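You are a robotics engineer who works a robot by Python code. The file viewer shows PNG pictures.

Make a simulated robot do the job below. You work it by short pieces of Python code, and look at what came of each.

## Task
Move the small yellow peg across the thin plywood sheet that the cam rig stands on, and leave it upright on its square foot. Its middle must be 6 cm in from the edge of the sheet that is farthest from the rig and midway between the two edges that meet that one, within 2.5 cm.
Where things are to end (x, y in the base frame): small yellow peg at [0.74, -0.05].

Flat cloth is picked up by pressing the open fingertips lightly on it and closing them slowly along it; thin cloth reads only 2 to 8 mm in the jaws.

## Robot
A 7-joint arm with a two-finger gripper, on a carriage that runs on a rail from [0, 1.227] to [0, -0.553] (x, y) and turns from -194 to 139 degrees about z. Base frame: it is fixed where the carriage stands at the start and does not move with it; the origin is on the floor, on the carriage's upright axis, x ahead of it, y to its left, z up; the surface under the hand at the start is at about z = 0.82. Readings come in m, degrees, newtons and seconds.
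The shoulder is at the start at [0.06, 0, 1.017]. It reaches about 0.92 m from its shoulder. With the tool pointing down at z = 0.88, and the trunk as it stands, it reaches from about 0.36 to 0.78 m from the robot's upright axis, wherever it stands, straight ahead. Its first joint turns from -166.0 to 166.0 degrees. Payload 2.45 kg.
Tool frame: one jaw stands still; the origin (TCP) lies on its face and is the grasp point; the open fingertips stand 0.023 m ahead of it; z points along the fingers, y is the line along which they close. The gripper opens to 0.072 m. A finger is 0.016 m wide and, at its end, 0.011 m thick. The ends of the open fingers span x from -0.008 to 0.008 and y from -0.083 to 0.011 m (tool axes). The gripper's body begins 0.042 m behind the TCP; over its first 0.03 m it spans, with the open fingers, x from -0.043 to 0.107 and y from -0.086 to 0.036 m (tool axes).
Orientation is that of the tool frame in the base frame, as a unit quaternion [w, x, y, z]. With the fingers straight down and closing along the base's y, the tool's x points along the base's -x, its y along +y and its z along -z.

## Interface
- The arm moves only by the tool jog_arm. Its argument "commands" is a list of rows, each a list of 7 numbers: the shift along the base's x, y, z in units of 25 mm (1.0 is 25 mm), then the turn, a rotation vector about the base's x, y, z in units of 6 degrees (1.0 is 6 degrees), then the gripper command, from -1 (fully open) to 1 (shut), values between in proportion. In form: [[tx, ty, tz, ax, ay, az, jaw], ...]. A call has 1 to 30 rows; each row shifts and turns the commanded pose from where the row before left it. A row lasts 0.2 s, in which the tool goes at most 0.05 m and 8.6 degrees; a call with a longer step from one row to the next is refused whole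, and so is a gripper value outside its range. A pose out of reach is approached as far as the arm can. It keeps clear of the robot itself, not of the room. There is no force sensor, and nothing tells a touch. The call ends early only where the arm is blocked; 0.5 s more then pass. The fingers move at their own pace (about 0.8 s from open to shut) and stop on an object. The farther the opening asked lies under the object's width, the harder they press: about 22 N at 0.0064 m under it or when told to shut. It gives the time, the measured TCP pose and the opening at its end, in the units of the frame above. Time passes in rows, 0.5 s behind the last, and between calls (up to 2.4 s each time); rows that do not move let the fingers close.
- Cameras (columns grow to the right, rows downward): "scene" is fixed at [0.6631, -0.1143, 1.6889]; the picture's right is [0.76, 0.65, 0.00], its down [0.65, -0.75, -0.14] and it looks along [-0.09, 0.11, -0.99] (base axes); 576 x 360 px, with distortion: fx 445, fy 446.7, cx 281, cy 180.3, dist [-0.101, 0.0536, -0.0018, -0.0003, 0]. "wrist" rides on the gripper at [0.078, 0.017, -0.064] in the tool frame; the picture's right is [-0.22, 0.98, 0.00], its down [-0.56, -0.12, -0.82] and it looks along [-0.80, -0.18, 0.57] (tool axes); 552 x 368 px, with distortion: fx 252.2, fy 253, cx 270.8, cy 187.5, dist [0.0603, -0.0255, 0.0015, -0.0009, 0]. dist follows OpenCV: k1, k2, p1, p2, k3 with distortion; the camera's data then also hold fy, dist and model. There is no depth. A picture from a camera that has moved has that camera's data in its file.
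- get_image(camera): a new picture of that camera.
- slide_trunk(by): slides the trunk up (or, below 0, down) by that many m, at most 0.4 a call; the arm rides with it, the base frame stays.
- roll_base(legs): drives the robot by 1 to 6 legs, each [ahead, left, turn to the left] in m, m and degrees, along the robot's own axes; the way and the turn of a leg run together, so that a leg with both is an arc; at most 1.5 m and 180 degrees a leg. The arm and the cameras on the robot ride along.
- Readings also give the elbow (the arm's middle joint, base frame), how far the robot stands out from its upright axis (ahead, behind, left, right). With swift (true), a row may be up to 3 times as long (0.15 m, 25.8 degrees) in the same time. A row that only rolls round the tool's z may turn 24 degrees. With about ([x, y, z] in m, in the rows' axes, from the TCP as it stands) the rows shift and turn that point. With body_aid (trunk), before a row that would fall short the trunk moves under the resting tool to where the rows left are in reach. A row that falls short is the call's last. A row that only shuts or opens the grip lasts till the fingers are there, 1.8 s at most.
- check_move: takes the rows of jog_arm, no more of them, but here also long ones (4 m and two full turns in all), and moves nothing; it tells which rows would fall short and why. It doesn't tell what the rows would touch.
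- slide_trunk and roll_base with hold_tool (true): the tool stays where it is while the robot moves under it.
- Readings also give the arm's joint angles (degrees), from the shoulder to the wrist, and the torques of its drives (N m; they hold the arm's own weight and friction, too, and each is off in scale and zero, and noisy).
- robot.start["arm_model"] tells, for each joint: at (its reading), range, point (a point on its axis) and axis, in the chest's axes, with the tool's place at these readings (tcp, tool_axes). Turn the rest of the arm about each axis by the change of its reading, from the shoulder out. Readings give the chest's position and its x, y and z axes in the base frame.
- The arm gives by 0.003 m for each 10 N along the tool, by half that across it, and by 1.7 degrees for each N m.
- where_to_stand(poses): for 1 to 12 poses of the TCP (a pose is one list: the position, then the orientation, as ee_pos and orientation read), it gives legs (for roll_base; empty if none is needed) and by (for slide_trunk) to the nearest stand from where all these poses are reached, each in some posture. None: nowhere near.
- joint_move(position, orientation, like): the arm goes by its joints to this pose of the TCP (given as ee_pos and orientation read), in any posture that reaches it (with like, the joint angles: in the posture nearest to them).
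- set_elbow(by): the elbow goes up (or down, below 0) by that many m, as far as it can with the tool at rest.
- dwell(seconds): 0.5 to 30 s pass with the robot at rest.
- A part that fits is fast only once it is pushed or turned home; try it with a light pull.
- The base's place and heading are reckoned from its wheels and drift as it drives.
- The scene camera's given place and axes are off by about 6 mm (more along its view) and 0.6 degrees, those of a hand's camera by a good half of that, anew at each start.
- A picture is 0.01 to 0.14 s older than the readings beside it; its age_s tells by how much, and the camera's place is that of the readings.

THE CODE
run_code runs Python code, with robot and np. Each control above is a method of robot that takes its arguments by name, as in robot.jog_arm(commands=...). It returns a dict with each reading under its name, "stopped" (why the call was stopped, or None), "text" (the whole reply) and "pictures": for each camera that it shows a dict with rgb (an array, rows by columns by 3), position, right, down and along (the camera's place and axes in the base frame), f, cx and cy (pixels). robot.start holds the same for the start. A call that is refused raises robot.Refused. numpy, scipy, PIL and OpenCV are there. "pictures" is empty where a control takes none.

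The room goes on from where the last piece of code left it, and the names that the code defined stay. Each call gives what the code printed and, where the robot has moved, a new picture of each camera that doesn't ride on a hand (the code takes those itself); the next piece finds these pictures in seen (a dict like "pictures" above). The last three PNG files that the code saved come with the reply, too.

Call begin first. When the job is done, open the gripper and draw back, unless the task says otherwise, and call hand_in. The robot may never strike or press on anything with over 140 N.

Request:
begin()

```text
The code runs in /workdir/runs/start0.
time: 0.0
ee_pos: [0.4822, -0.1248, 1.041]
orientation: [0.0, 0.0, 1.0, 0.0]
gripper_width: 0.0718
joint angles: [10.6, 17.9, -7.3, 110.1, -13.6, 61.0, -35.7]
joint torques: [0.07, -17.86, -1.01, -5.99, -0.16, 0.0, -0.13]
elbow: [0.2156, -0.0328, 1.3941]
trunk travel left (down, up): [-0.5, 0.09]
robot x, y, heading: [-0.0017, -0.0011, -0.1]
stands out: [0.545, 0.228, 1.437, 0.763]
chest position: [0.0005, 0.0003, 1.0162]
chest axes: [[1.0, 0.0, 0.0], [0.0, 1.0, 0.0], [0.0, 0.0, 1.0]]
at 0 s; pictures: scene
```

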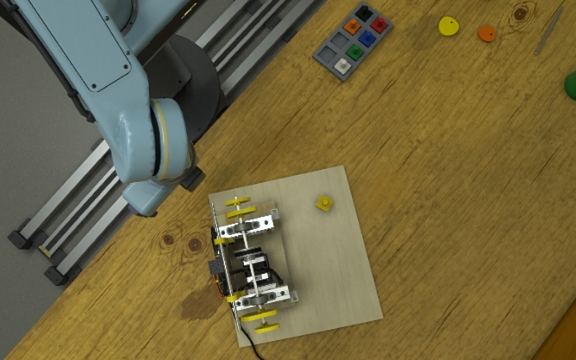

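```python
from PIL import Image
import cv2
print(robot.start.keys())
print(robot.start['arm_model'])
s=robot.get_image(camera='scene'); w=robot.get_image(camera='wrist')
print(s['text'],w['text'])
S=s['pictures']['scene']; W=w['pictures']['wrist']
print({k:v for k,v in S.items() if k!='rgb'})
print({k:v for k,v in W.items() if k!='rgb'})
def save(rgb,name,box=None,k=2):
    im=Image.fromarray(rgb)
    if box: im=im.crop(box)
    im.resize((im.width*k,im.height*k),Image.BICUBIC).save(name)
save(S['rgb'],'a.png',(190,150,410,360),5)
save(W['rgb'],'b.png')
```

```text
dict_keys(['stopped', 'text', 'time', 'ee_pos', 'orientation', 'gripper_width', 'joint angles', 'joint torques', 'elbow', 'trunk travel left (down, up)', 'robot x, y, heading', 'stands out', 'chest position', 'chest axes', 'pictures', 'arm_model'])
{'at': [10.62, 17.88, -7.28, 110.1, -13.59, 61.03, -35.73], 'range': [[-164.0, 164.0], [-84.0, 118.0], [-147.0, 147.0], [2.0, 147.0], [-164.0, 164.0], [-164.0, 164.0], [-172.0, 172.0]], 'point': [[0.06, 0.0, -0.1684], [0.06, 0.0, 0.0], [0.0968, -0.0069, 0.1159], [0.2171, -0.0344, 0.3746], [0.3172, -0.0674, 0.3412], [0.4816, -0.1249, 0.2061], [0.4816, -0.1249, 0.1361]], 'axis': [[0.0, 0.0, -1.0], [0.1843, 0.9829, 0.0], [0.3018, -0.0566, 0.9517], [0.3014, 0.9527, -0.0389], [0.7456, -0.261, -0.6131], [0.5058, 0.7031, -0.4999], [0.0003, 0.0001, -1.0]], 'slides': [False, False, False, False, False, False, False], 'tcp': [0.4816, -0.1249, 0.0245], 'tool_axes': [[-1.0, 0.0, -0.0003], [0.0, 1.0, 0.0001], [0.0003, 0.0001, -1.0]]}
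taken taken
{'position': array([ 0.6631, -0.1143,  1.6889]), 'right': array([0.7571, 0.6533, 0.    ]), 'down': array([ 0.6465, -0.7492, -0.1437]), 'along': array([-0.0939,  0.1088, -0.9896]), 'f': 445.0, 'cx': 281.0, 'cy': 180.3, 'fy': 446.7, 'dist': array([-0.101 ,  0.0536, -0.0018, -0.0003,  0.    ]), 'model': 'radial', 'age_s': 0.07}
{'position': array([ 0.4036, -0.1077,  1.1035]), 'right': array([ 2.182e-01,  9.759e-01, -5.000e-04]), 'down': array([ 0.5599, -0.1247,  0.8191]), 'along': array([ 0.7993, -0.179 , -0.5736]), 'f': 252.2, 'cx': 270.8, 'cy': 187.5, 'fy': 253.0, 'dist': array([ 0.0603, -0.0255,  0.0015, -0.0009,  0.    ]), 'model': 'radial', 'age_s': 0.049}
at 0 s; pictures: a.png, b.png
```

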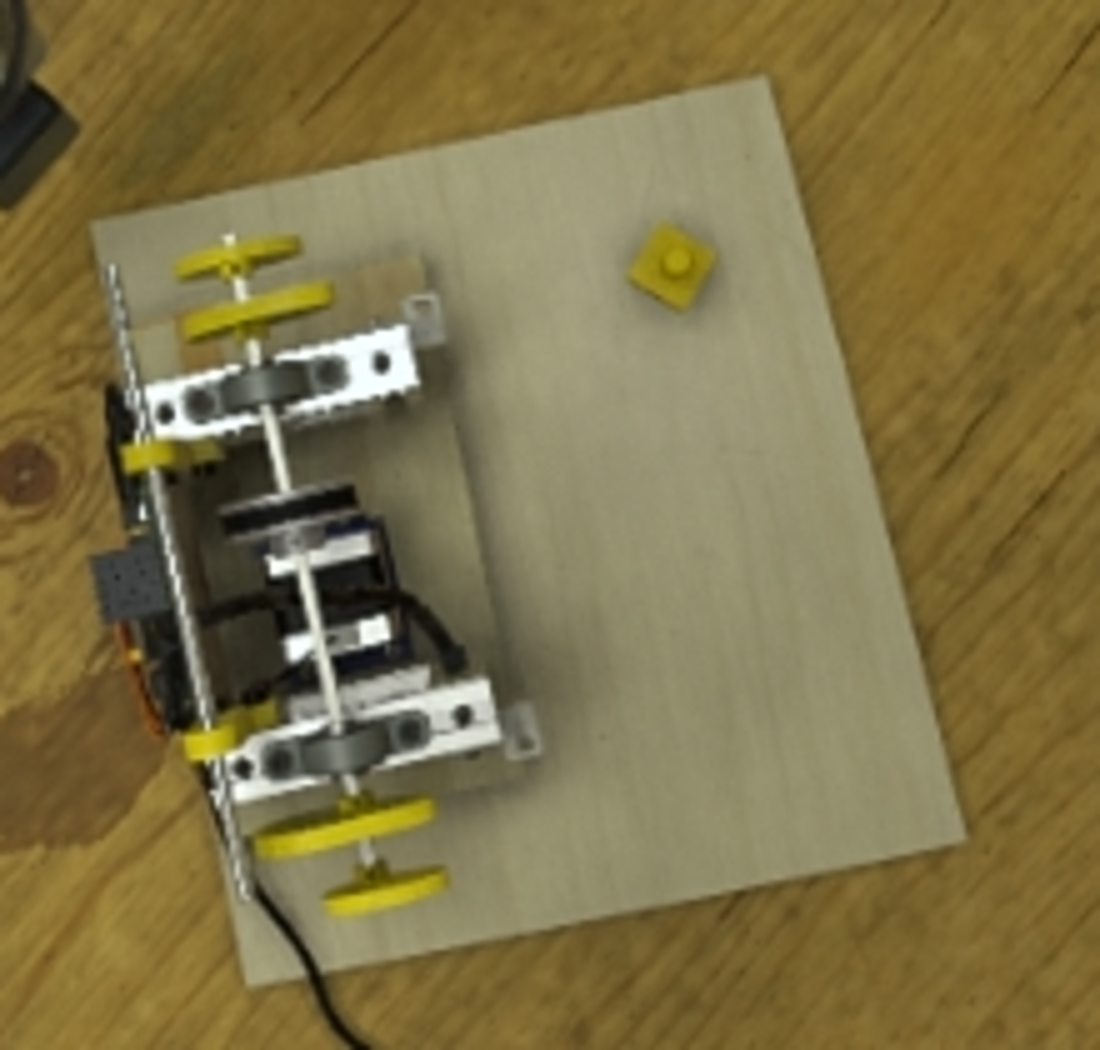

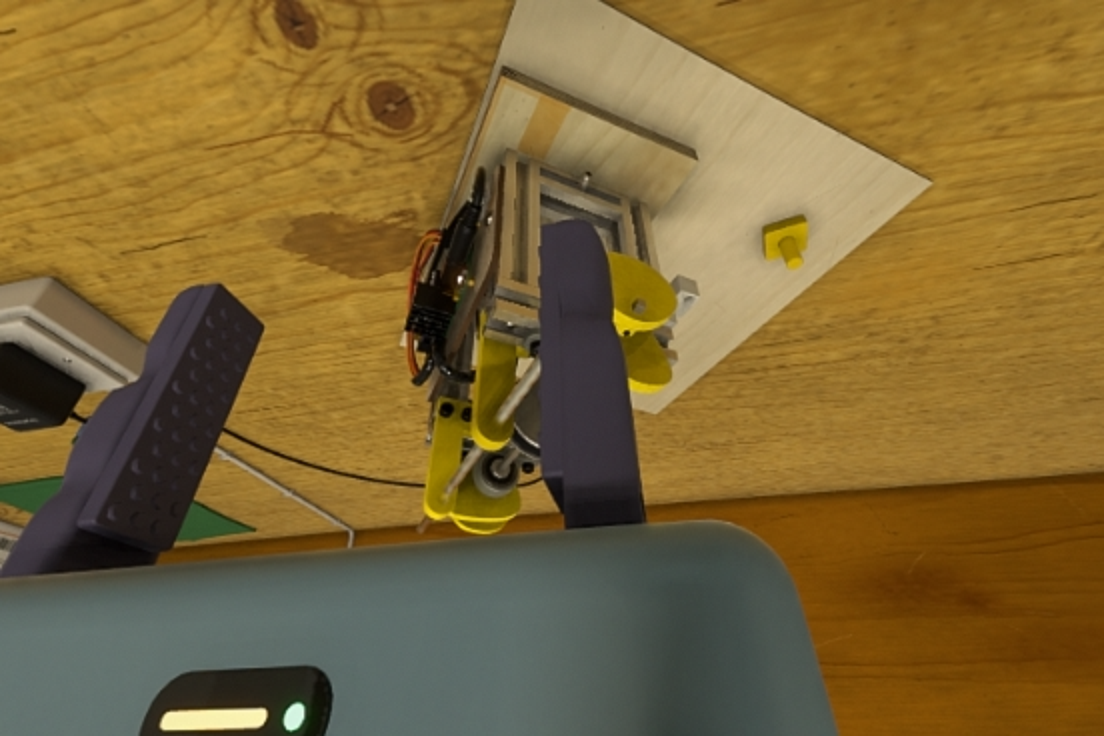

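```python
def Kof(P): return np.array([[P['f'],0,P['cx']],[0,P['fy'],P['cy']],[0,0,1.]])
def Rof(P):
    R=np.array([P['right'],P['down'],P['along']],float); u,_,vt=np.linalg.svd(R); return u@vt
def ray(P,u,v):
    p=cv2.undistortPoints(np.array([[[u,v]]],float),Kof(P),np.array(P['dist']))[0,0]
    d=Rof(P).T@np.array([p[0],p[1],1]); return np.array(P['position']),d/np.linalg.norm(d)
def onz(P,u,v,z):
    o,d=ray(P,u,v); return o+d*(z-o[2])/d[2]
def proj(P,X):
    X=np.atleast_2d(np.array(X,float)); Xc=(X-P['position'])@Rof(P).T
    return cv2.projectPoints(Xc,np.zeros(3),np.zeros(3),Kof(P),np.array(P['dist']))[0][:,0]
def tri(*obs):
    A=np.zeros((3,3));b=np.zeros(3);rs=[]
    for P,u,v in obs:
        o,d=ray(P,u,v);M=np.eye(3)-np.outer(d,d);A+=M;b+=M@o;rs.append((M,o))
    X=np.linalg.solve(A,b); return X.round(4),[round(np.linalg.norm(M@(X-o)),4) for M,o in rs]
def sc(x,y): return (190+(x+.5)/5-.5,150+(y+.5)/5-.5)
def wc(x,y): return ((x+.5)/2-.5,(y+.5)/2-.5)
print('corner',tri((S,*sc(767,75)),(W,*wc(932,182))))
print('corner2',tri((S,*sc(967,841)),(W,*wc(655,414))))
print('peg top',tri((S,*sc(678,262)),(W,*wc(795,263))))
cs=[onz(S,*sc(*p),0.823) for p in [(92,222),(767,75),(967,841),(247,987)]]
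print(np.round(cs,4))
for p in [(668,221),(717,259),(681,311),(628,275)]: print(onz(S,*sc(*p),0.83))
m=(cs[1]+cs[2])/2; n=(cs[0]+cs[3])/2-m; n/=np.linalg.norm(n); print(m+.06*n)
print('cam shaft end',tri((S,*sc(229,238)),(W,*wc(640,305))))
print('post',tri((S,*sc(424,318)),(W,*wc(686,297))))
save(W['rgb'],'b.png',(350,80,440,160),10)
save(S['rgb'],'a.png',(300,180,350,230),16)
```

```text
corner (array([0.6525, 0.0886, 0.814 ]), [np.float64(0.0019), np.float64(0.0019)])
corner2 (array([ 0.9032, -0.0916,  0.8164]), [np.float64(0.0004), np.float64(0.0004)])
peg top (array([0.6734, 0.0041, 0.8444]), [np.float64(0.0021), np.float64(0.0021)])
[[ 0.4902 -0.1332  0.823 ]
 [ 0.6535  0.0848  0.823 ]
 [ 0.9014 -0.0921  0.823 ]
 [ 0.7285 -0.3117  0.823 ]]
[0.66099426 0.01371448 0.83      ]
[0.6849573  0.01483248 0.83      ]
[ 0.68729489 -0.00971055  0.83      ]
[ 0.66273996 -0.01247281  0.83      ]
[ 0.7408704  -0.05125227  0.823     ]
cam shaft end (array([ 0.5562, -0.1034,  0.9661]), [np.float64(0.0012), np.float64(0.0012)])
post (array([ 0.6181, -0.0777,  0.9097]), [np.float64(0.0025), np.float64(0.0025)])
at 0 s; pictures: b.png, a.png
```

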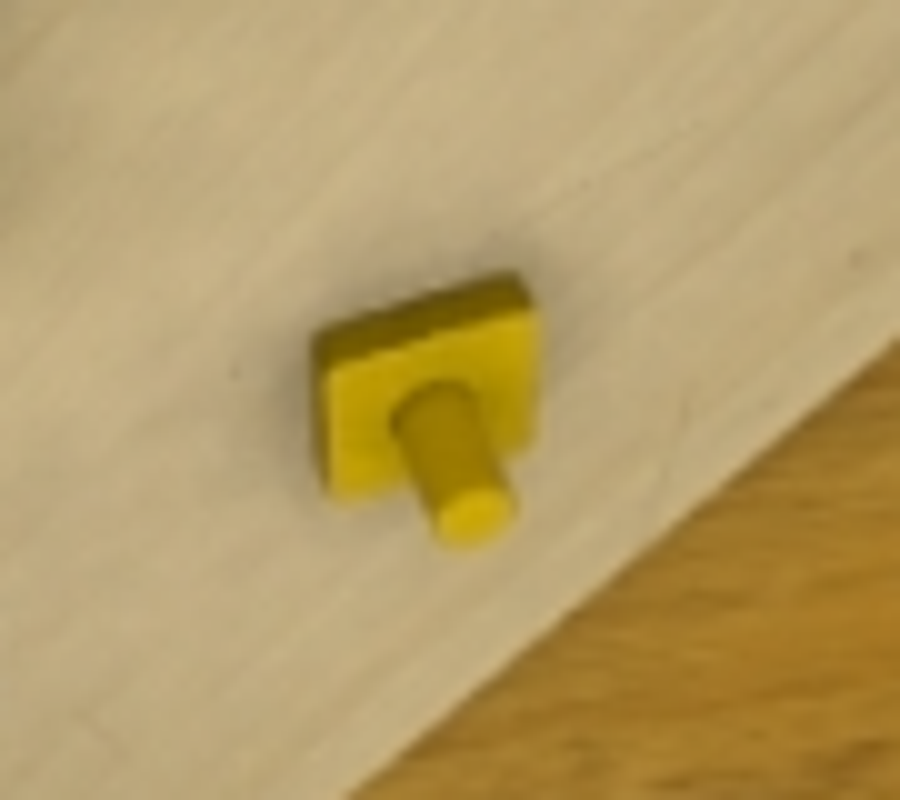

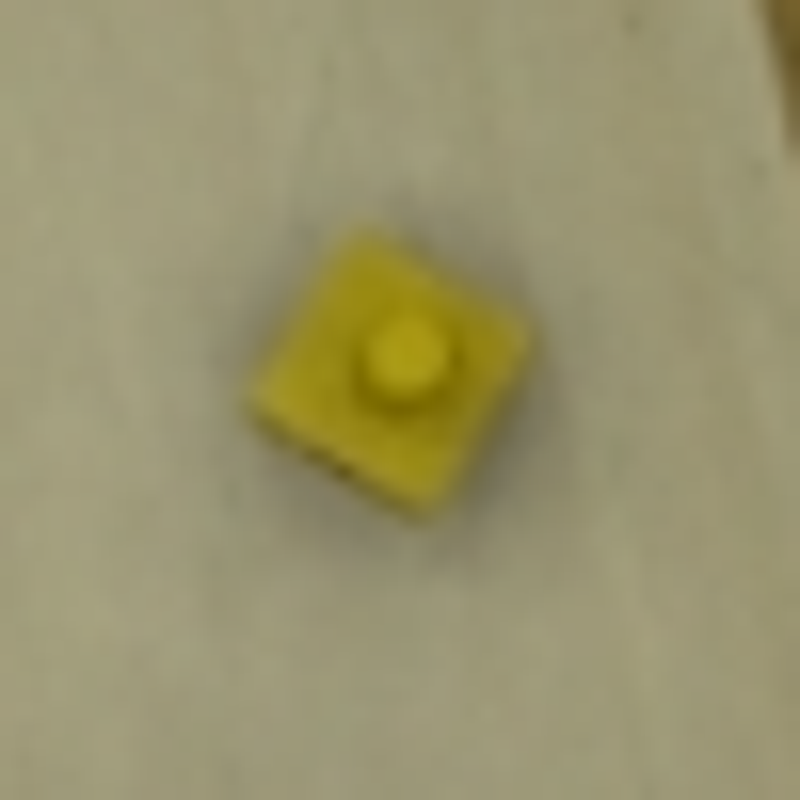

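```python
from scipy.spatial.transform import Rotation as Rot
def q2R(q): return Rot.from_quat([q[1],q[2],q[3],q[0]])
R0=q2R([0,0,1,0])
def yaw(d): return Rot.from_euler('z',d,degrees=True)*R0
cur=dict(robot.start); jaw=-1.0
def rows_to(p0,Ra,p,R,step=0.02,astep=6,j=None):
    dp=np.array(p)-np.array(p0); rv=np.degrees((R*Ra.inv()).as_rotvec())
    n=int(max(1,np.ceil(np.linalg.norm(dp)/step),np.ceil(np.linalg.norm(rv)/astep)))
    return [list(map(float,[*(dp/n/0.025),*(rv/n/6),jaw if j is None else j]))]*n
def show(r): print(r['stopped'],r['ee_pos'],r['orientation'],r['gripper_width'],r['joint angles'],r['joint torques'],r['elbow'])
def go(p,R=None,step=0.02,astep=6):
    global cur
    Ra=q2R(cur['orientation'])
    rows=rows_to(cur['ee_pos'],Ra,p,Ra if R is None else R,step,astep)
    for i in range(0,len(rows),30):
        cur=robot.jog_arm(commands=rows[i:i+30])
        if cur['stopped']: break
    show(cur); return cur
G=yaw(-126)
p0=cur['ee_pos']
def one(a,b,Ra,Rb): return rows_to(a,Ra,b,Rb,10,360)
chk=one(p0,[.482,-.125,1.09],R0,R0)+one([.482,-.125,1.09],[.62,.06,1.09],R0,G)+one([.62,.06,1.09],[.674,.003,.853],G,G)+one([.674,.003,.853],[.74,-.05,.853],G,G)
print(robot.check_move(commands=chk)['text'])
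go([.482,-.125,1.09],R0)
go([.64,.05,1.07],G)
W1=robot.get_image(camera='wrist')['pictures']['wrist']; save(W1['rgb'],'b.png')
```

```text
every row is in reach
None [0.4818, -0.1255, 1.091] [0.0, 0.0, 1.0, 0.0] 0.0718 [10.5, 14.8, -7.4, 105.1, -17.4, 70.7, -38.3] [0.14, -16.56, -0.88, -6.55, -0.21, 0.05, -0.18] [0.1986, -0.0312, 1.3997]
None [0.6387, 0.0523, 1.0689] [-0.002, 0.892, 0.453, -0.003] 0.0718 [-22.0, 38.0, -29.8, 75.0, -6.1, 85.7, 92.8] [0.43, -25.44, -4.05, -6.08, 0.16, 0.18, -0.18] [0.3225, 0.0859, 1.3165]
at 6 s; pictures: scene, b.png
```

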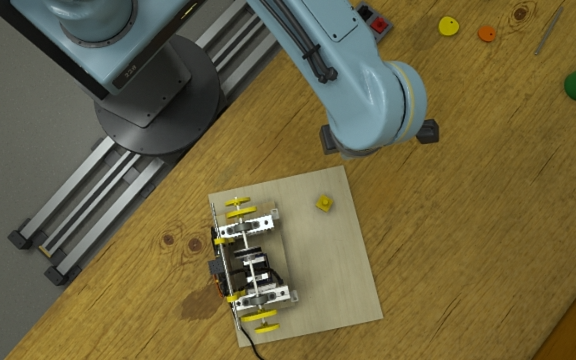

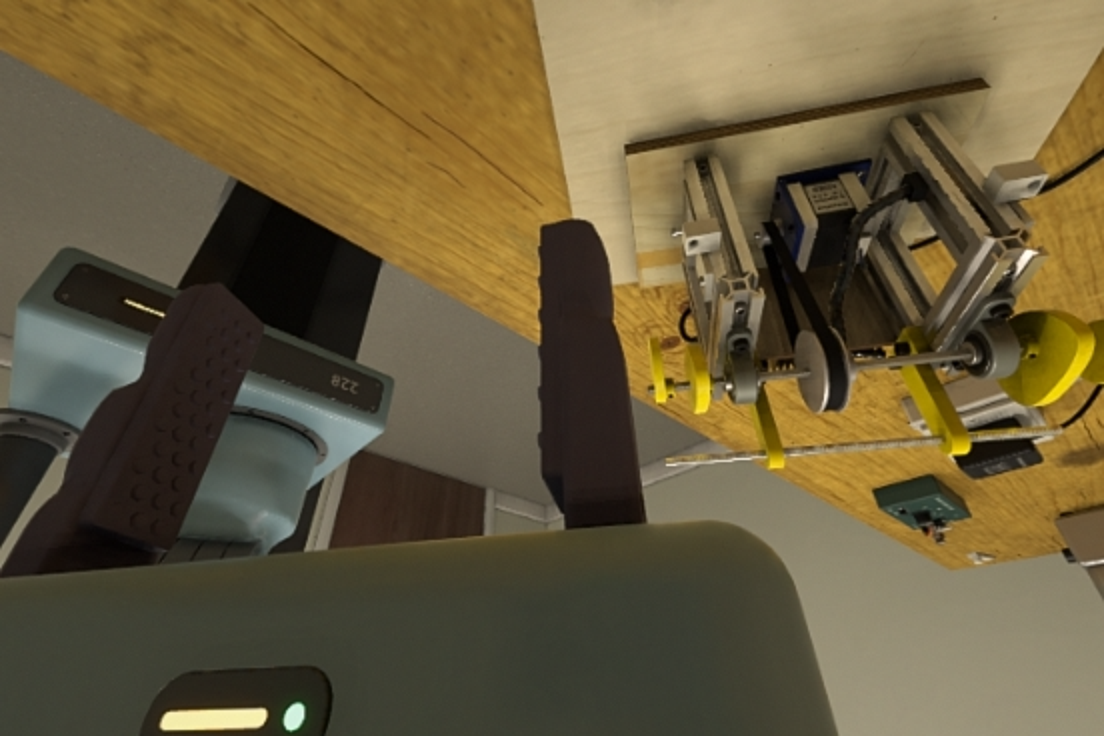

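```python
print('rod',tri((S,*sc(113,268)),(W1,*wc(668,462))), tri((S,*sc(247,897)),(W1,*wc(1062,430))))
print('post',tri((S,*sc(424,318)),(W1,*wc(702,238))),tri((S,*sc(523,740)),(W1,*wc(1020,180))))
go([.715,.06,.96],G)
r=robot.get_image(camera='wrist');W2=r['pictures']['wrist']; save(W2['rgb'],'a.png')
go([.69,.025,.905],G)
r=robot.get_image(camera='wrist');W3=r['pictures']['wrist']; save(W3['rgb'],'b.png')
print(proj(W2,[.674,.003,.847])*2,proj(W3,[.674,.003,.847])*2)
```

```text
rod (array([ 0.5402, -0.1357,  1.0008]), [np.float64(0.0), np.float64(0.0)]) (array([ 0.6984, -0.2512,  1.0006]), [np.float64(0.0009), np.float64(0.0009)])
post (array([ 0.6187, -0.0804,  0.9144]), [np.float64(0.0002), np.float64(0.0002)]) (array([ 0.7379, -0.1674,  0.9112]), [np.float64(0.0008), np.float64(0.0008)])
None [0.7151, 0.0584, 0.9599] [0.001, 0.891, 0.454, 0.002] 0.0718 [-17.2, 54.7, -27.0, 61.1, 0.1, 81.4, 94.7] [-0.16, -30.54, -4.65, -5.83, 0.14, 0.17, -0.15] [0.4016, 0.0881, 1.2241]
None [0.6898, 0.0256, 0.9046] [0.001, 0.891, 0.454, 0.002] 0.0718 [-15.8, 54.0, -25.9, 73.3, 6.1, 67.8, 93.7] [-0.02, -29.54, -5.01, -5.91, -0.03, 0.39, -0.13] [0.3992, 0.0789, 1.2278]
[[575.20436783 244.49891047]] [[562.34613308 257.23432234]]
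at 9 s; pictures: scene, a.png, b.png
```

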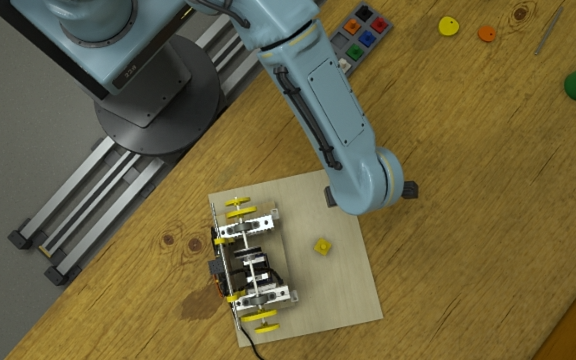

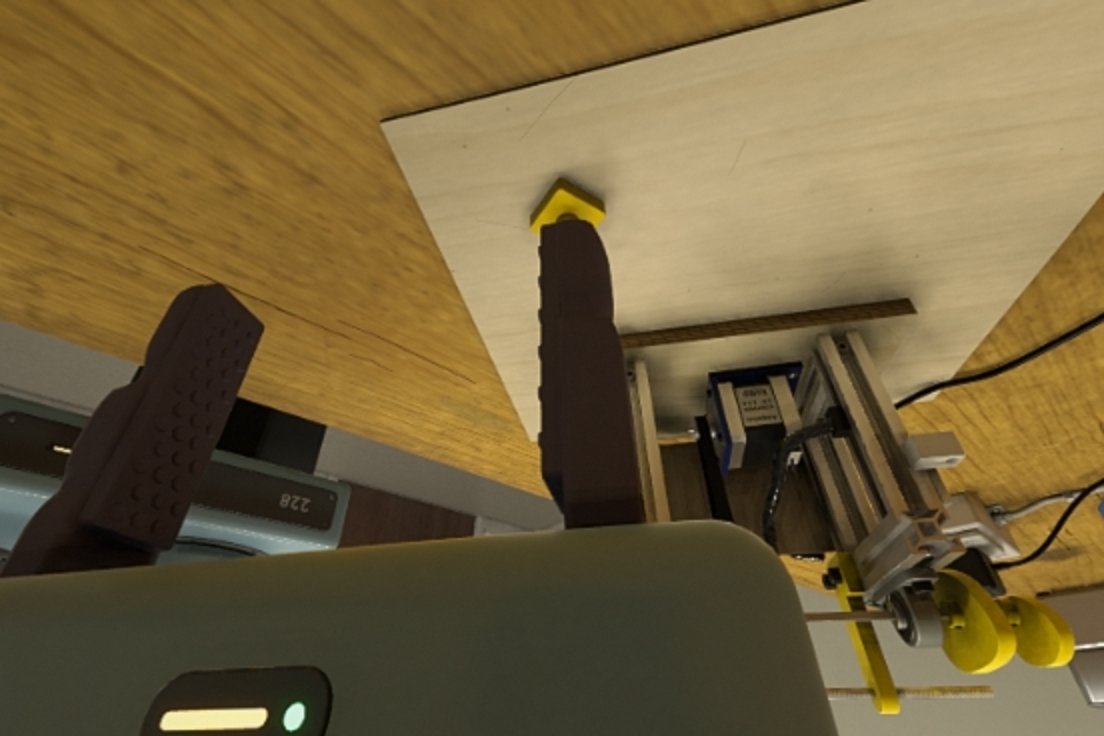

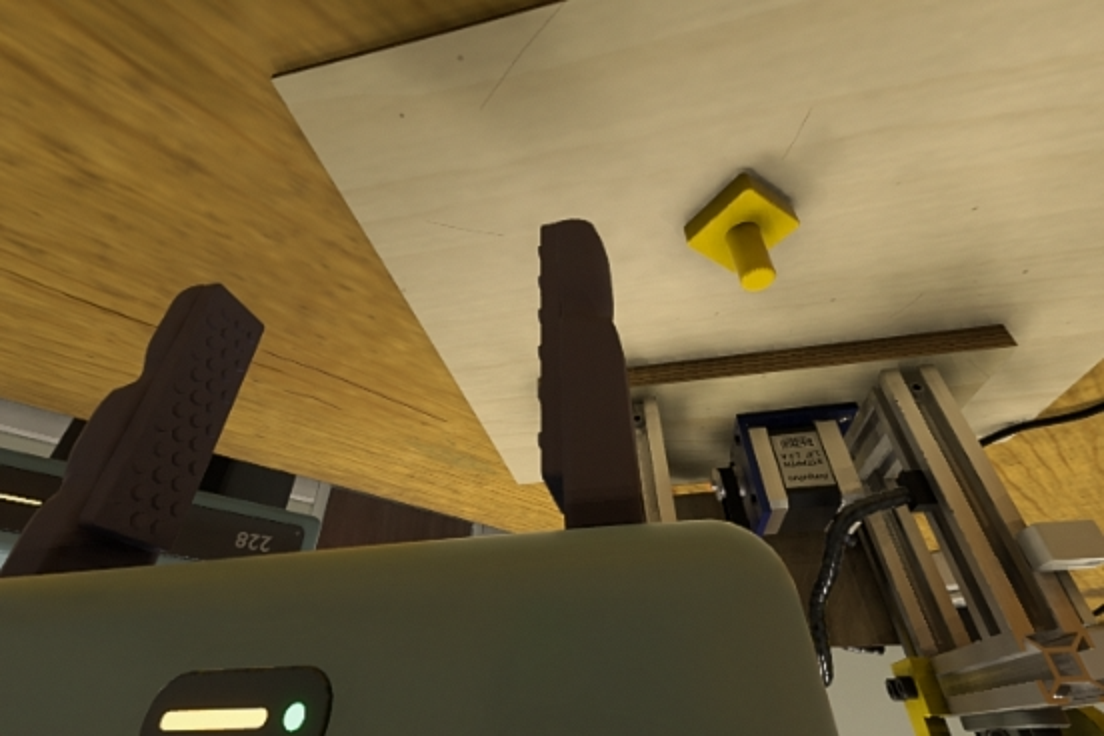

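```python
def yellow_c(P,box):
    x0,y0,x1,y1=box
    a=P['rgb'][y0:y1,x0:x1].astype(float)
    m=(a[...,2]<0.4*a[...,1])&(a[...,1]>0.78*a[...,0])&(a[...,0]>90)
    ys,xs=np.nonzero(m); return round(xs.mean()+x0,2),round(ys.mean()+y0,2),m.sum()
print(yellow_c(seen['scene'],(305,225,345,265)))
cur=robot.dwell(seconds=3); show(cur)
S4=robot.get_image(camera='scene')['pictures']['scene'];W4=robot.get_image(camera='wrist')['pictures']['wrist']
print(yellow_c(S4,(305,225,345,265)))
print(yellow_c(W3,(330,70,420,155)),yellow_c(W4,(330,70,420,155)))
save(S4['rgb'],'a.png',(190,150,410,360),5)
save(W4['rgb'],'b.png',(330,70,420,160),10)
save(S4['rgb'],'c.png',(300,220,350,270),16)
```

```text
(np.float64(322.31), np.float64(246.25), np.int64(173))
None [0.69, 0.0258, 0.905] [0.001, 0.891, 0.454, 0.002] 0.0718 [-15.9, 54.0, -25.9, 73.2, 6.0, 67.9, 93.7] [0.19, -29.81, -5.0, -5.75, 0.03, 0.31, -0.15] [0.3997, 0.0784, 1.2278]
(np.float64(321.82), np.float64(253.93), np.int64(176))
(np.float64(371.6), np.float64(117.07), np.int64(1132)) (np.float64(410.01), np.float64(122.39), np.int64(482))
at 12 s; pictures: scene, a.png, b.png, c.png
```

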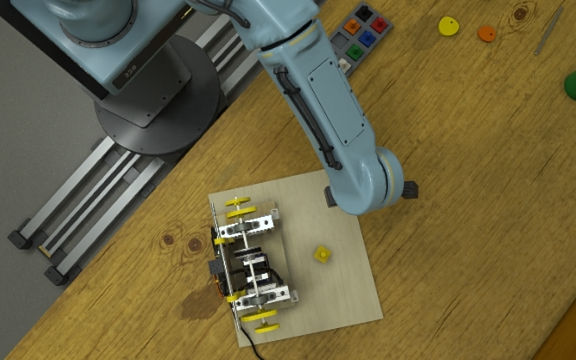

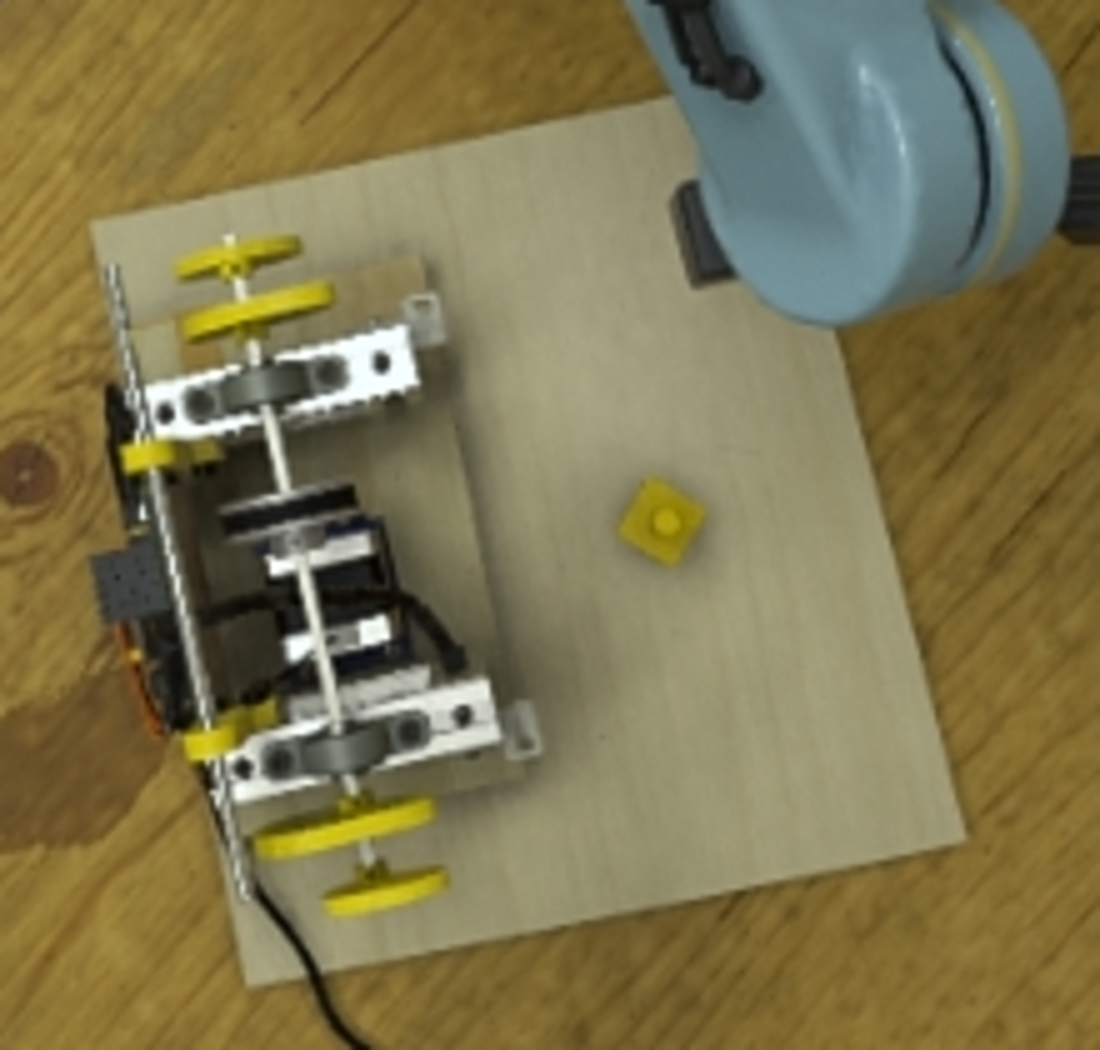

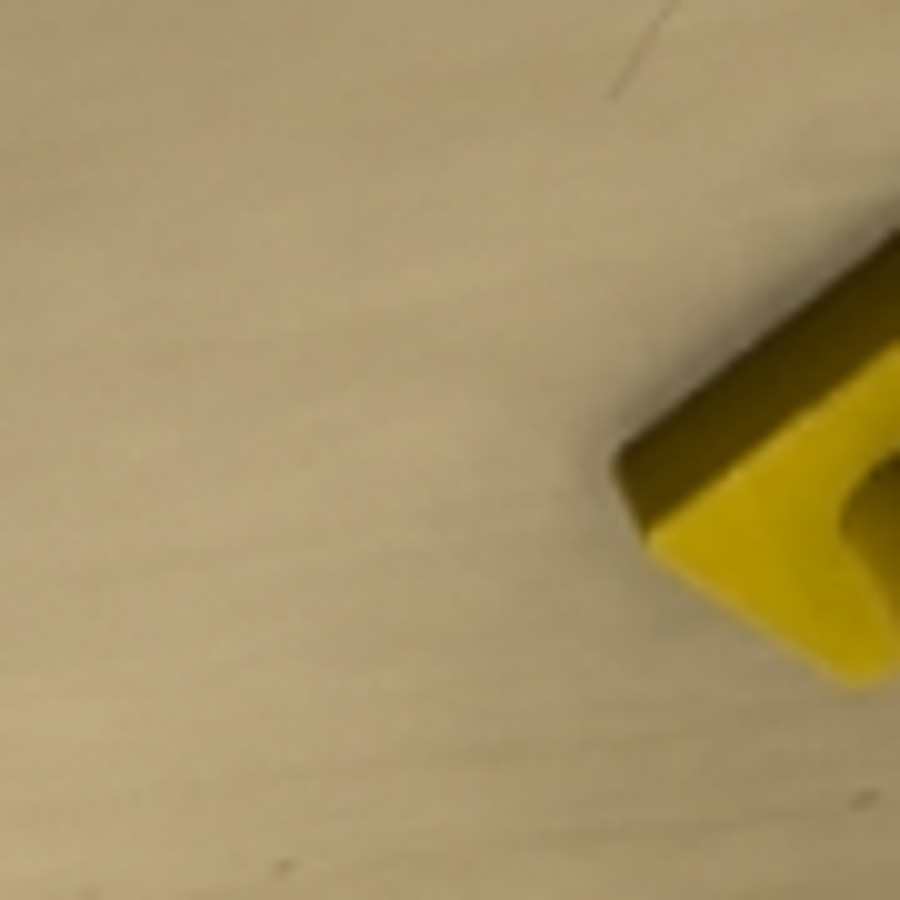

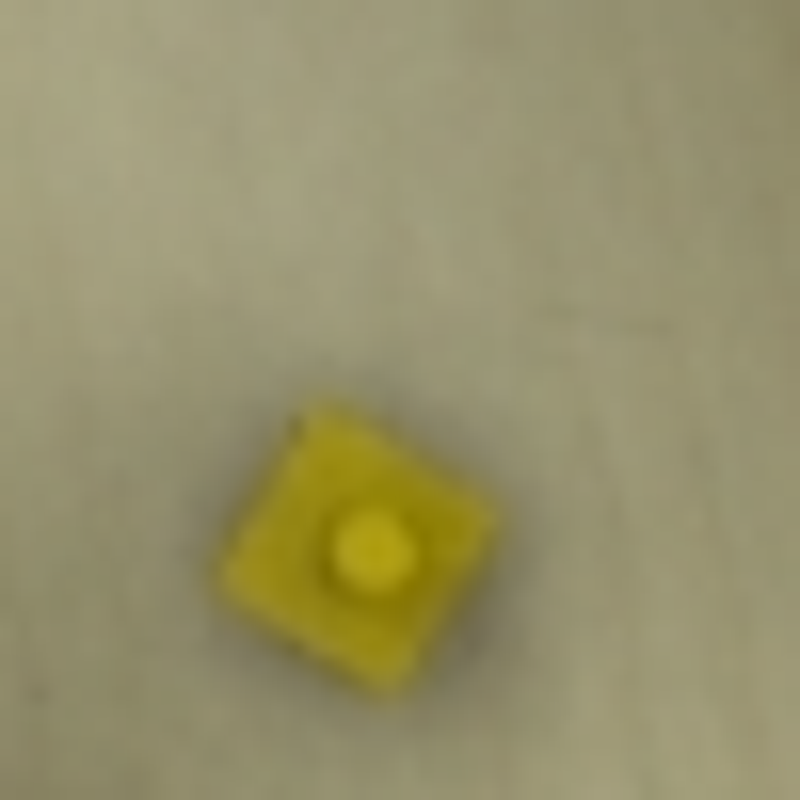

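```python
for i in range(4):
    cur=robot.dwell(seconds=2)
    S4=robot.get_image(camera='scene')['pictures']['scene']
    c=yellow_c(S4,(303,215,365,310)); print(cur['time'],c,onz(S4,c[0],c[1],0.83).round(4))
W4=robot.get_image(camera='wrist')['pictures']['wrist']
save(W4['rgb'],'a.png')
save(W4['rgb'],'b.png',(380,75,470,165),10)
```

```text
14.3 (np.float64(324.27), np.float64(252.22), np.int64(187)) [ 0.7349 -0.0707  0.83  ]
16.3 (np.float64(323.88), np.float64(252.47), np.int64(186)) [ 0.7346 -0.0715  0.83  ]
18.3 (np.float64(324.27), np.float64(252.23), np.int64(187)) [ 0.7349 -0.0707  0.83  ]
20.3 (np.float64(323.86), np.float64(252.45), np.int64(186)) [ 0.7345 -0.0715  0.83  ]
at 20 s; pictures: scene, a.png, b.png
```

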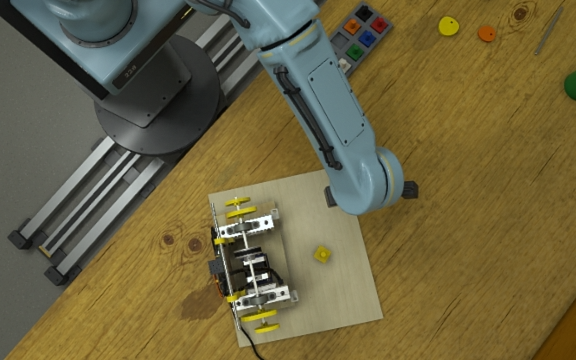

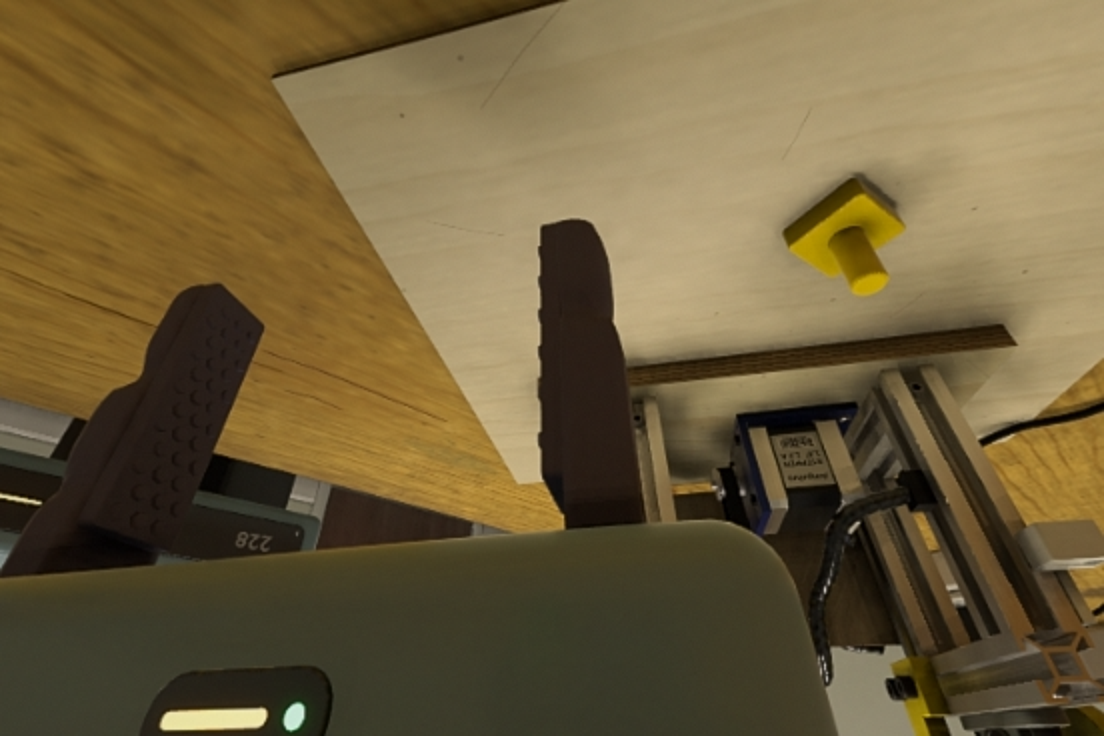

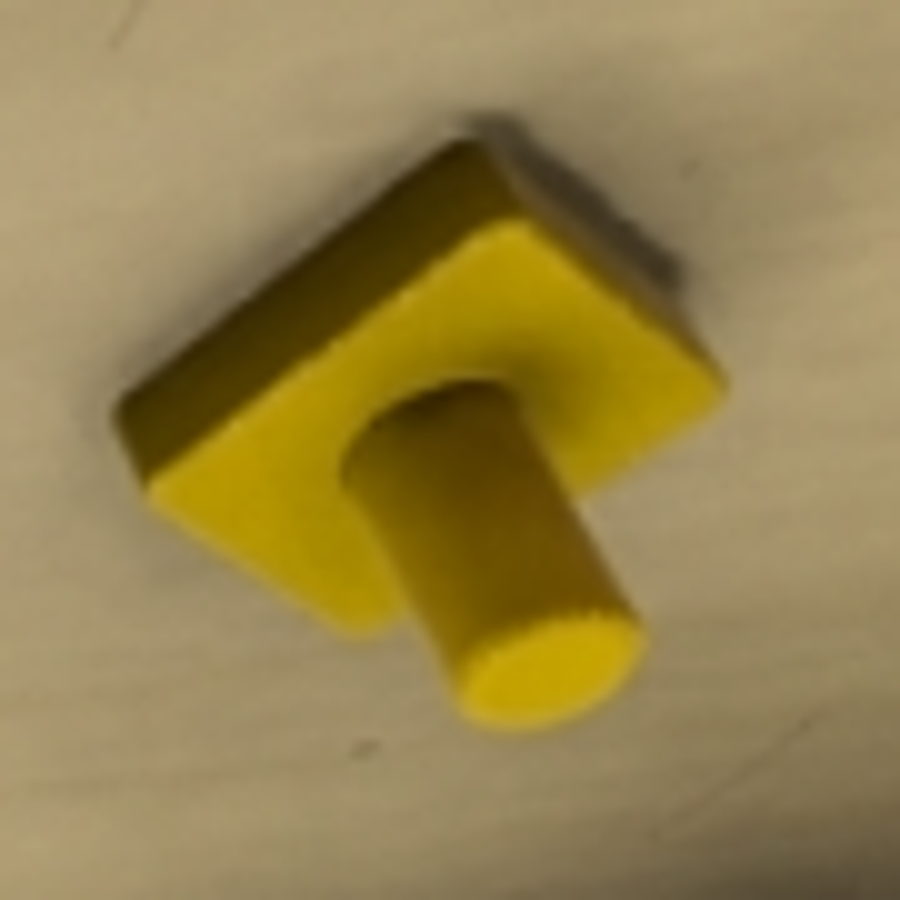

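```python
tx,ty,tz=G.as_matrix().T
tcp=np.array(cur['ee_pos'])
for z in (0.95,0.98,1.01,1.05):
    print(z,[G.inv().apply(onz(S4,*sc(*p),z)-tcp).round(3) for p in [(672,195),(692,287)]])
for z in (1.05,1.09,1.12):
    print(z,[G.inv().apply(onz(S4,*sc(*p),z)-tcp).round(3) for p in [(705,200),(830,322),(630,5)]])
def z10(x,y,x0,y0,k=10): return (x0+(x+.5)/k-.5,y0+(y+.5)/k-.5)
top=tri((W4,*z10(552,671,380,75)),(S4,*z10(375,550,300,220,16))); print('top',top)
print('frame end',tri((S4,*sc(494,710)),(W1,*wc(1008,252))),tri((S4,*sc(413,355)),(W1,*wc(738,285))))
go([.765,-.055,.905],G)
W5=robot.get_image(camera='wrist')['pictures']['wrist']; save(W5['rgb'],'a.png')
u,v=proj(W5,top[0]-[0,0,.01])[0]; b5=(int(u)-50,int(v)-50); print(b5)
save(W5['rgb'],'b.png',(b5[0],b5[1],b5[0]+100,b5[1]+100),10)
```

```text
0.95 [array([-0.038, -0.014, -0.045]), array([-0.039,  0.018, -0.045])]
0.98 [array([-0.041, -0.011, -0.075]), array([-0.042,  0.019, -0.075])]
1.01 [array([-0.045, -0.008, -0.105]), array([-0.046,  0.021, -0.105])]
1.05 [array([-0.05 , -0.004, -0.145]), array([-0.051,  0.023, -0.145])]
1.05 [array([-0.041, -0.   , -0.145]), array([-0.015,  0.042, -0.145]), array([-0.049, -0.061, -0.145])]
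1.09 [array([-0.047,  0.004, -0.185]), array([-0.022,  0.044, -0.185]), array([-0.054, -0.053, -0.185])]
1.12 [array([-0.051,  0.007, -0.215]), array([-0.027,  0.044, -0.215]), array([-0.057, -0.048, -0.215])]
top (array([ 0.7327, -0.0756,  0.8508]), [np.float64(0.0006), np.float64(0.0006)])
frame end (array([ 0.7198, -0.1637,  0.9483]), [np.float64(0.0019), np.float64(0.0019)]) (array([ 0.6254, -0.0933,  0.9456]), [np.float64(0.0003), np.float64(0.0003)])
None [0.7662, -0.054, 0.9047] [-0.001, 0.891, 0.455, 0.001] 0.0718 [-3.4, 68.0, -25.8, 40.8, -1.5, 89.1, 85.9] [0.55, -33.72, -4.19, -6.32, -0.01, 0.33, -0.11] [0.4504, 0.0073, 1.1388]
(210, 85)
at 22 s; pictures: scene, a.png, b.png
```

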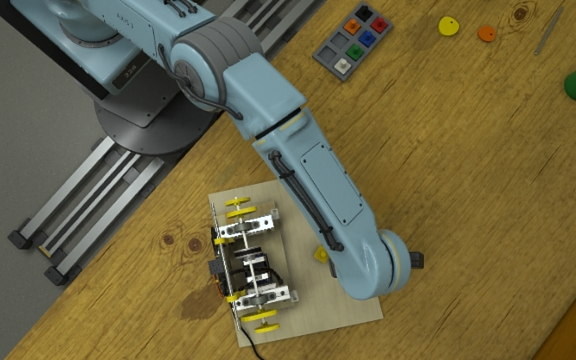

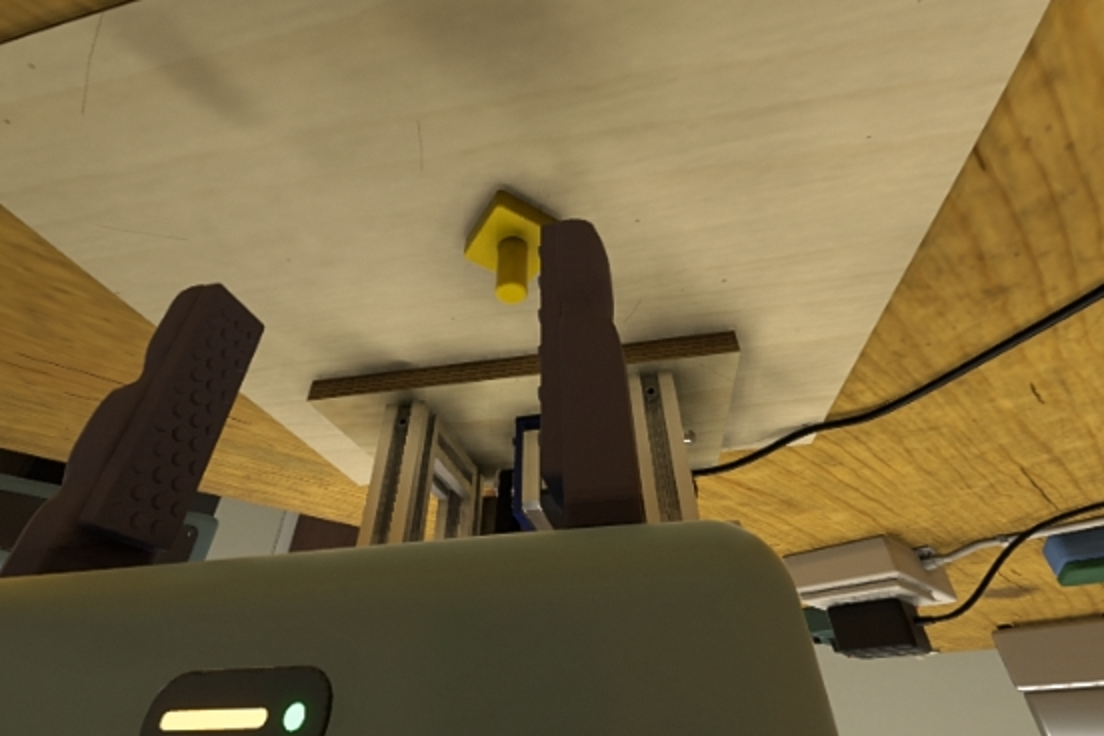

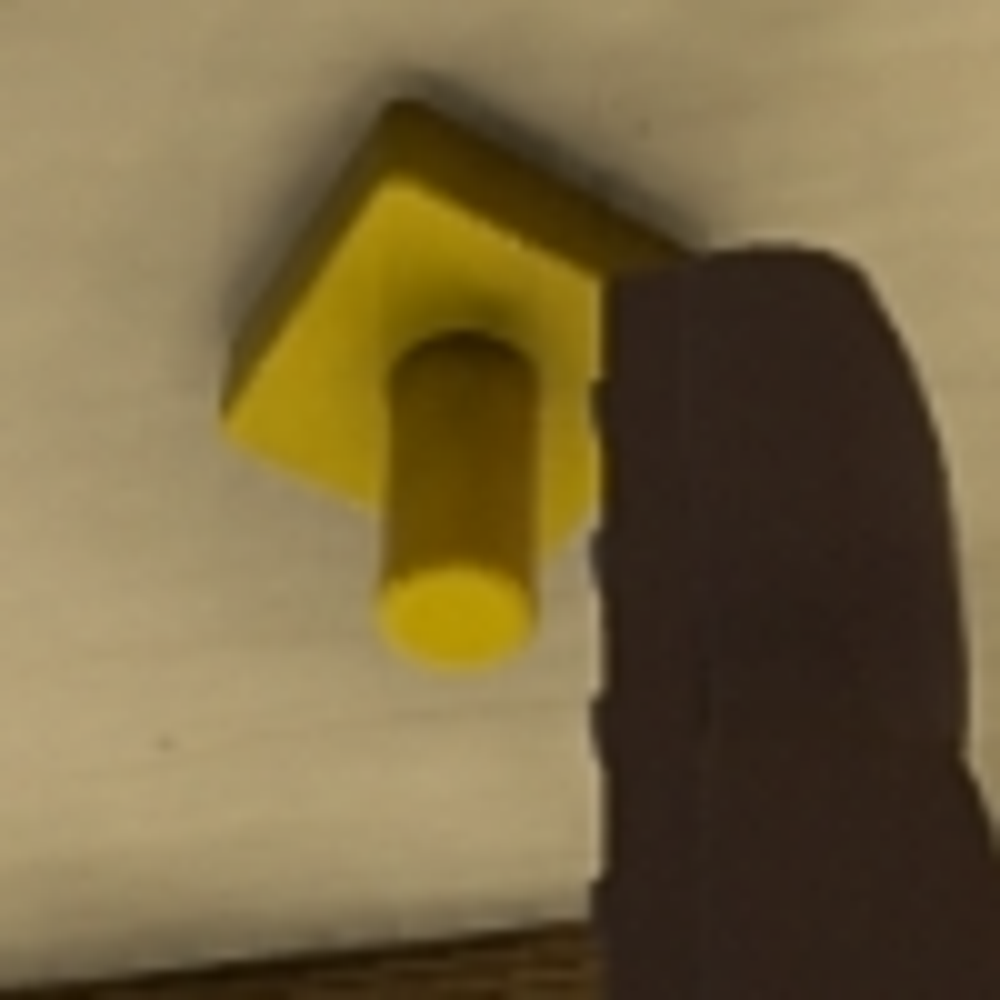

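```python
a=lambda x,y:(W4,*z10(x,y,380,75)); b=lambda x,y:(W5,*z10(x,y,210,85))
top=tri(a(552,671),b(457,620)); print('top',top)
print('foot top near',tri(a(518,219),b(398,178)),'bottom',tri(a(470,138),b(402,97)))
print('foot top left',tri(a(143,492),b(220,425)))
print('sheet marks',tri((W4,*wc(783,160)),(W5,*wc(422,170))),tri((W4,*wc(974,209)),(W5,*wc(637,220))),tri((W4,*wc(833,300)),(W5,*wc(453,318))))
print('dia',np.linalg.norm(onz(*b(378,620),top[0][2])-onz(*b(537,620),top[0][2])))
# finger in the picture
tcp=np.array(cur['ee_pos']);Rc=q2R(cur['orientation'])
for p in [(.008,0,.023),(-.008,0,.023),(.008,.011,.023),(0,0,0),(.008,-.072,.023),(-.008,-.072,.023)]:
    print(p,(proj(W5,tcp+Rc.apply(p))[0]*2+.5).round(0))
cur=robot.slide_trunk(by=0.06,hold_tool=True); show(cur)
peg=top[0].copy()
g=peg+0.008*ty; g[2]=0.885
go(g,G,step=0.01)
W6=robot.get_image(camera='wrist')['pictures']['wrist']; save(W6['rgb'],'a.png')
print(proj(W6,peg)*2)
```

```text
top (array([ 0.7326, -0.0714,  0.8538]), [np.float64(0.0001), np.float64(0.0001)])
foot top near (array([ 0.7432, -0.0574,  0.833 ]), [np.float64(0.0001), np.float64(0.0001)]) bottom (array([ 0.7432, -0.0573,  0.8249]), [np.float64(0.0001), np.float64(0.0001)])
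foot top left (array([ 0.7185, -0.0609,  0.8323]), [np.float64(0.0004), np.float64(0.0004)])
sheet marks (array([ 0.7318, -0.0356,  0.8241]), [np.float64(0.0002), np.float64(0.0002)]) (array([ 0.7641, -0.1002,  0.824 ]), [np.float64(0.0002), np.float64(0.0002)]) (array([ 0.7242, -0.0565,  0.8656]), [np.float64(0.0011), np.float64(0.0011)])
dia 0.010074655906259196
(0.008, 0, 0.023) [531. 241.]
(-0.008, 0, 0.023) [547. 293.]
(0.008, 0.011, 0.023) [582. 232.]
(0, 0, 0) [539. 349.]
(0.008, -0.072, 0.023) [231. 293.]
(-0.008, -0.072, 0.023) [276. 335.]
None [0.7661, -0.0544, 0.9035] [0.0, 0.891, 0.454, 0.002] 0.0718 [-3.4, 71.7, -24.7, 42.9, 1.7, 81.7, 88.2] [0.02, -34.81, -3.97, -5.93, 0.08, 0.28, -0.16] [0.4565, 0.0076, 1.1706]
None [0.7374, -0.0762, 0.8853] [0.003, 0.891, 0.455, -0.002] 0.0718 [-3.3, 67.9, -23.8, 55.4, 5.0, 71.8, 87.1] [0.55, -32.55, -4.91, -5.99, -0.07, 0.36, -0.16] [0.4498, 0.0089, 1.1945]
[[516.39722495 238.88799422]]
at 25 s; pictures: scene, a.png
```

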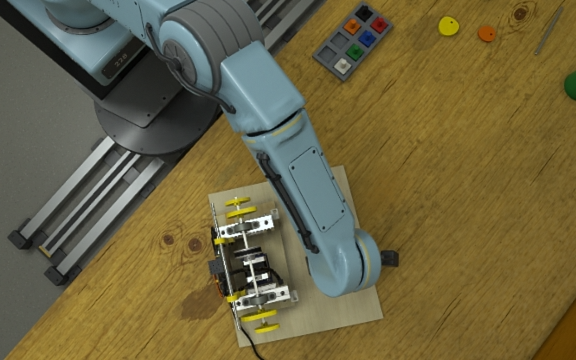

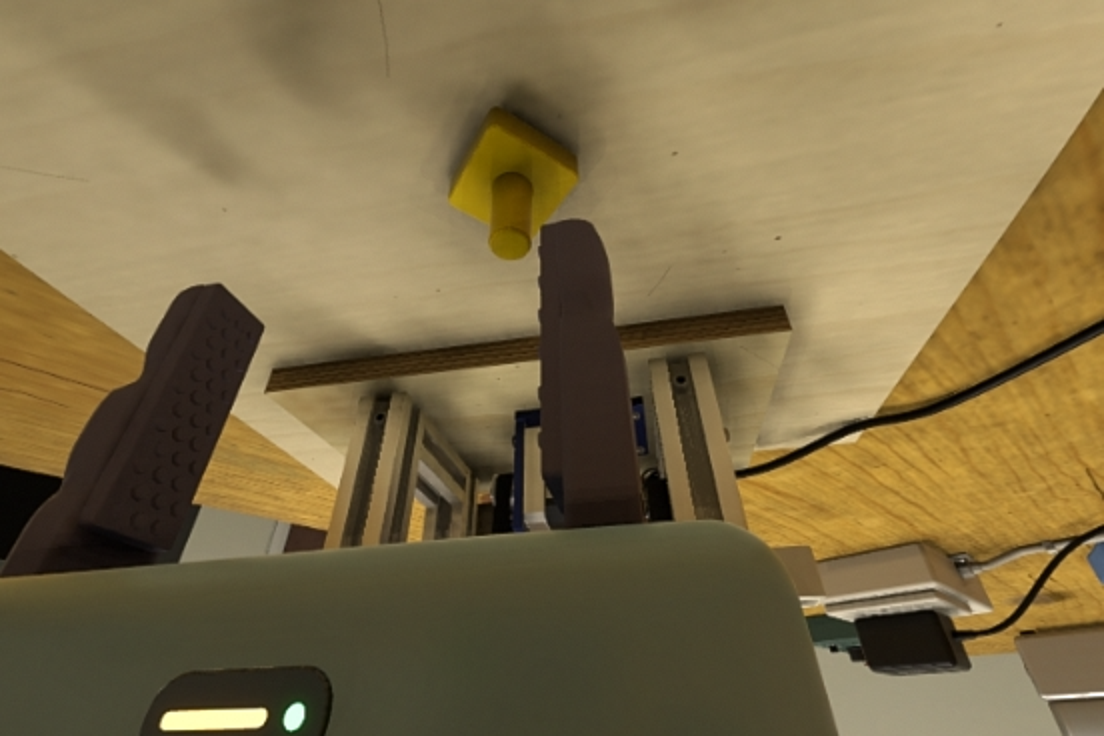

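```python
t2=tri(a(552,671),b(457,620),(W6,*wc(510,243))); print(t2, tri(b(457,620),(W6,*wc(510,243))))
peg=t2[0]
g=peg+0.007*ty; g[2]=0.861
go(g,G,step=0.005)
W7=robot.get_image(camera='wrist')['pictures']['wrist']; save(W7['rgb'],'a.png')
save(W7['rgb'],'b.png',(200,60,340,200),7)
print(G.inv().apply(peg-np.array(cur['ee_pos'])))
```

```text
(array([ 0.7325, -0.0705,  0.8547]), [np.float64(0.0002), np.float64(0.0009), np.float64(0.0011)]) (array([ 0.726 , -0.0753,  0.8464]), [np.float64(0.0008), np.float64(0.0008)])
None [0.739, -0.0754, 0.8605] [-0.003, 0.891, 0.455, 0.0] 0.0718 [-2.8, 70.3, -23.1, 54.5, 6.3, 70.2, 87.4] [0.07, -33.62, -4.11, -5.48, 0.04, 0.24, -0.15] [0.4556, 0.0079, 1.1792]
[ 0.00014358 -0.00813876  0.0058    ]
at 26 s; pictures: scene, a.png, b.png
```

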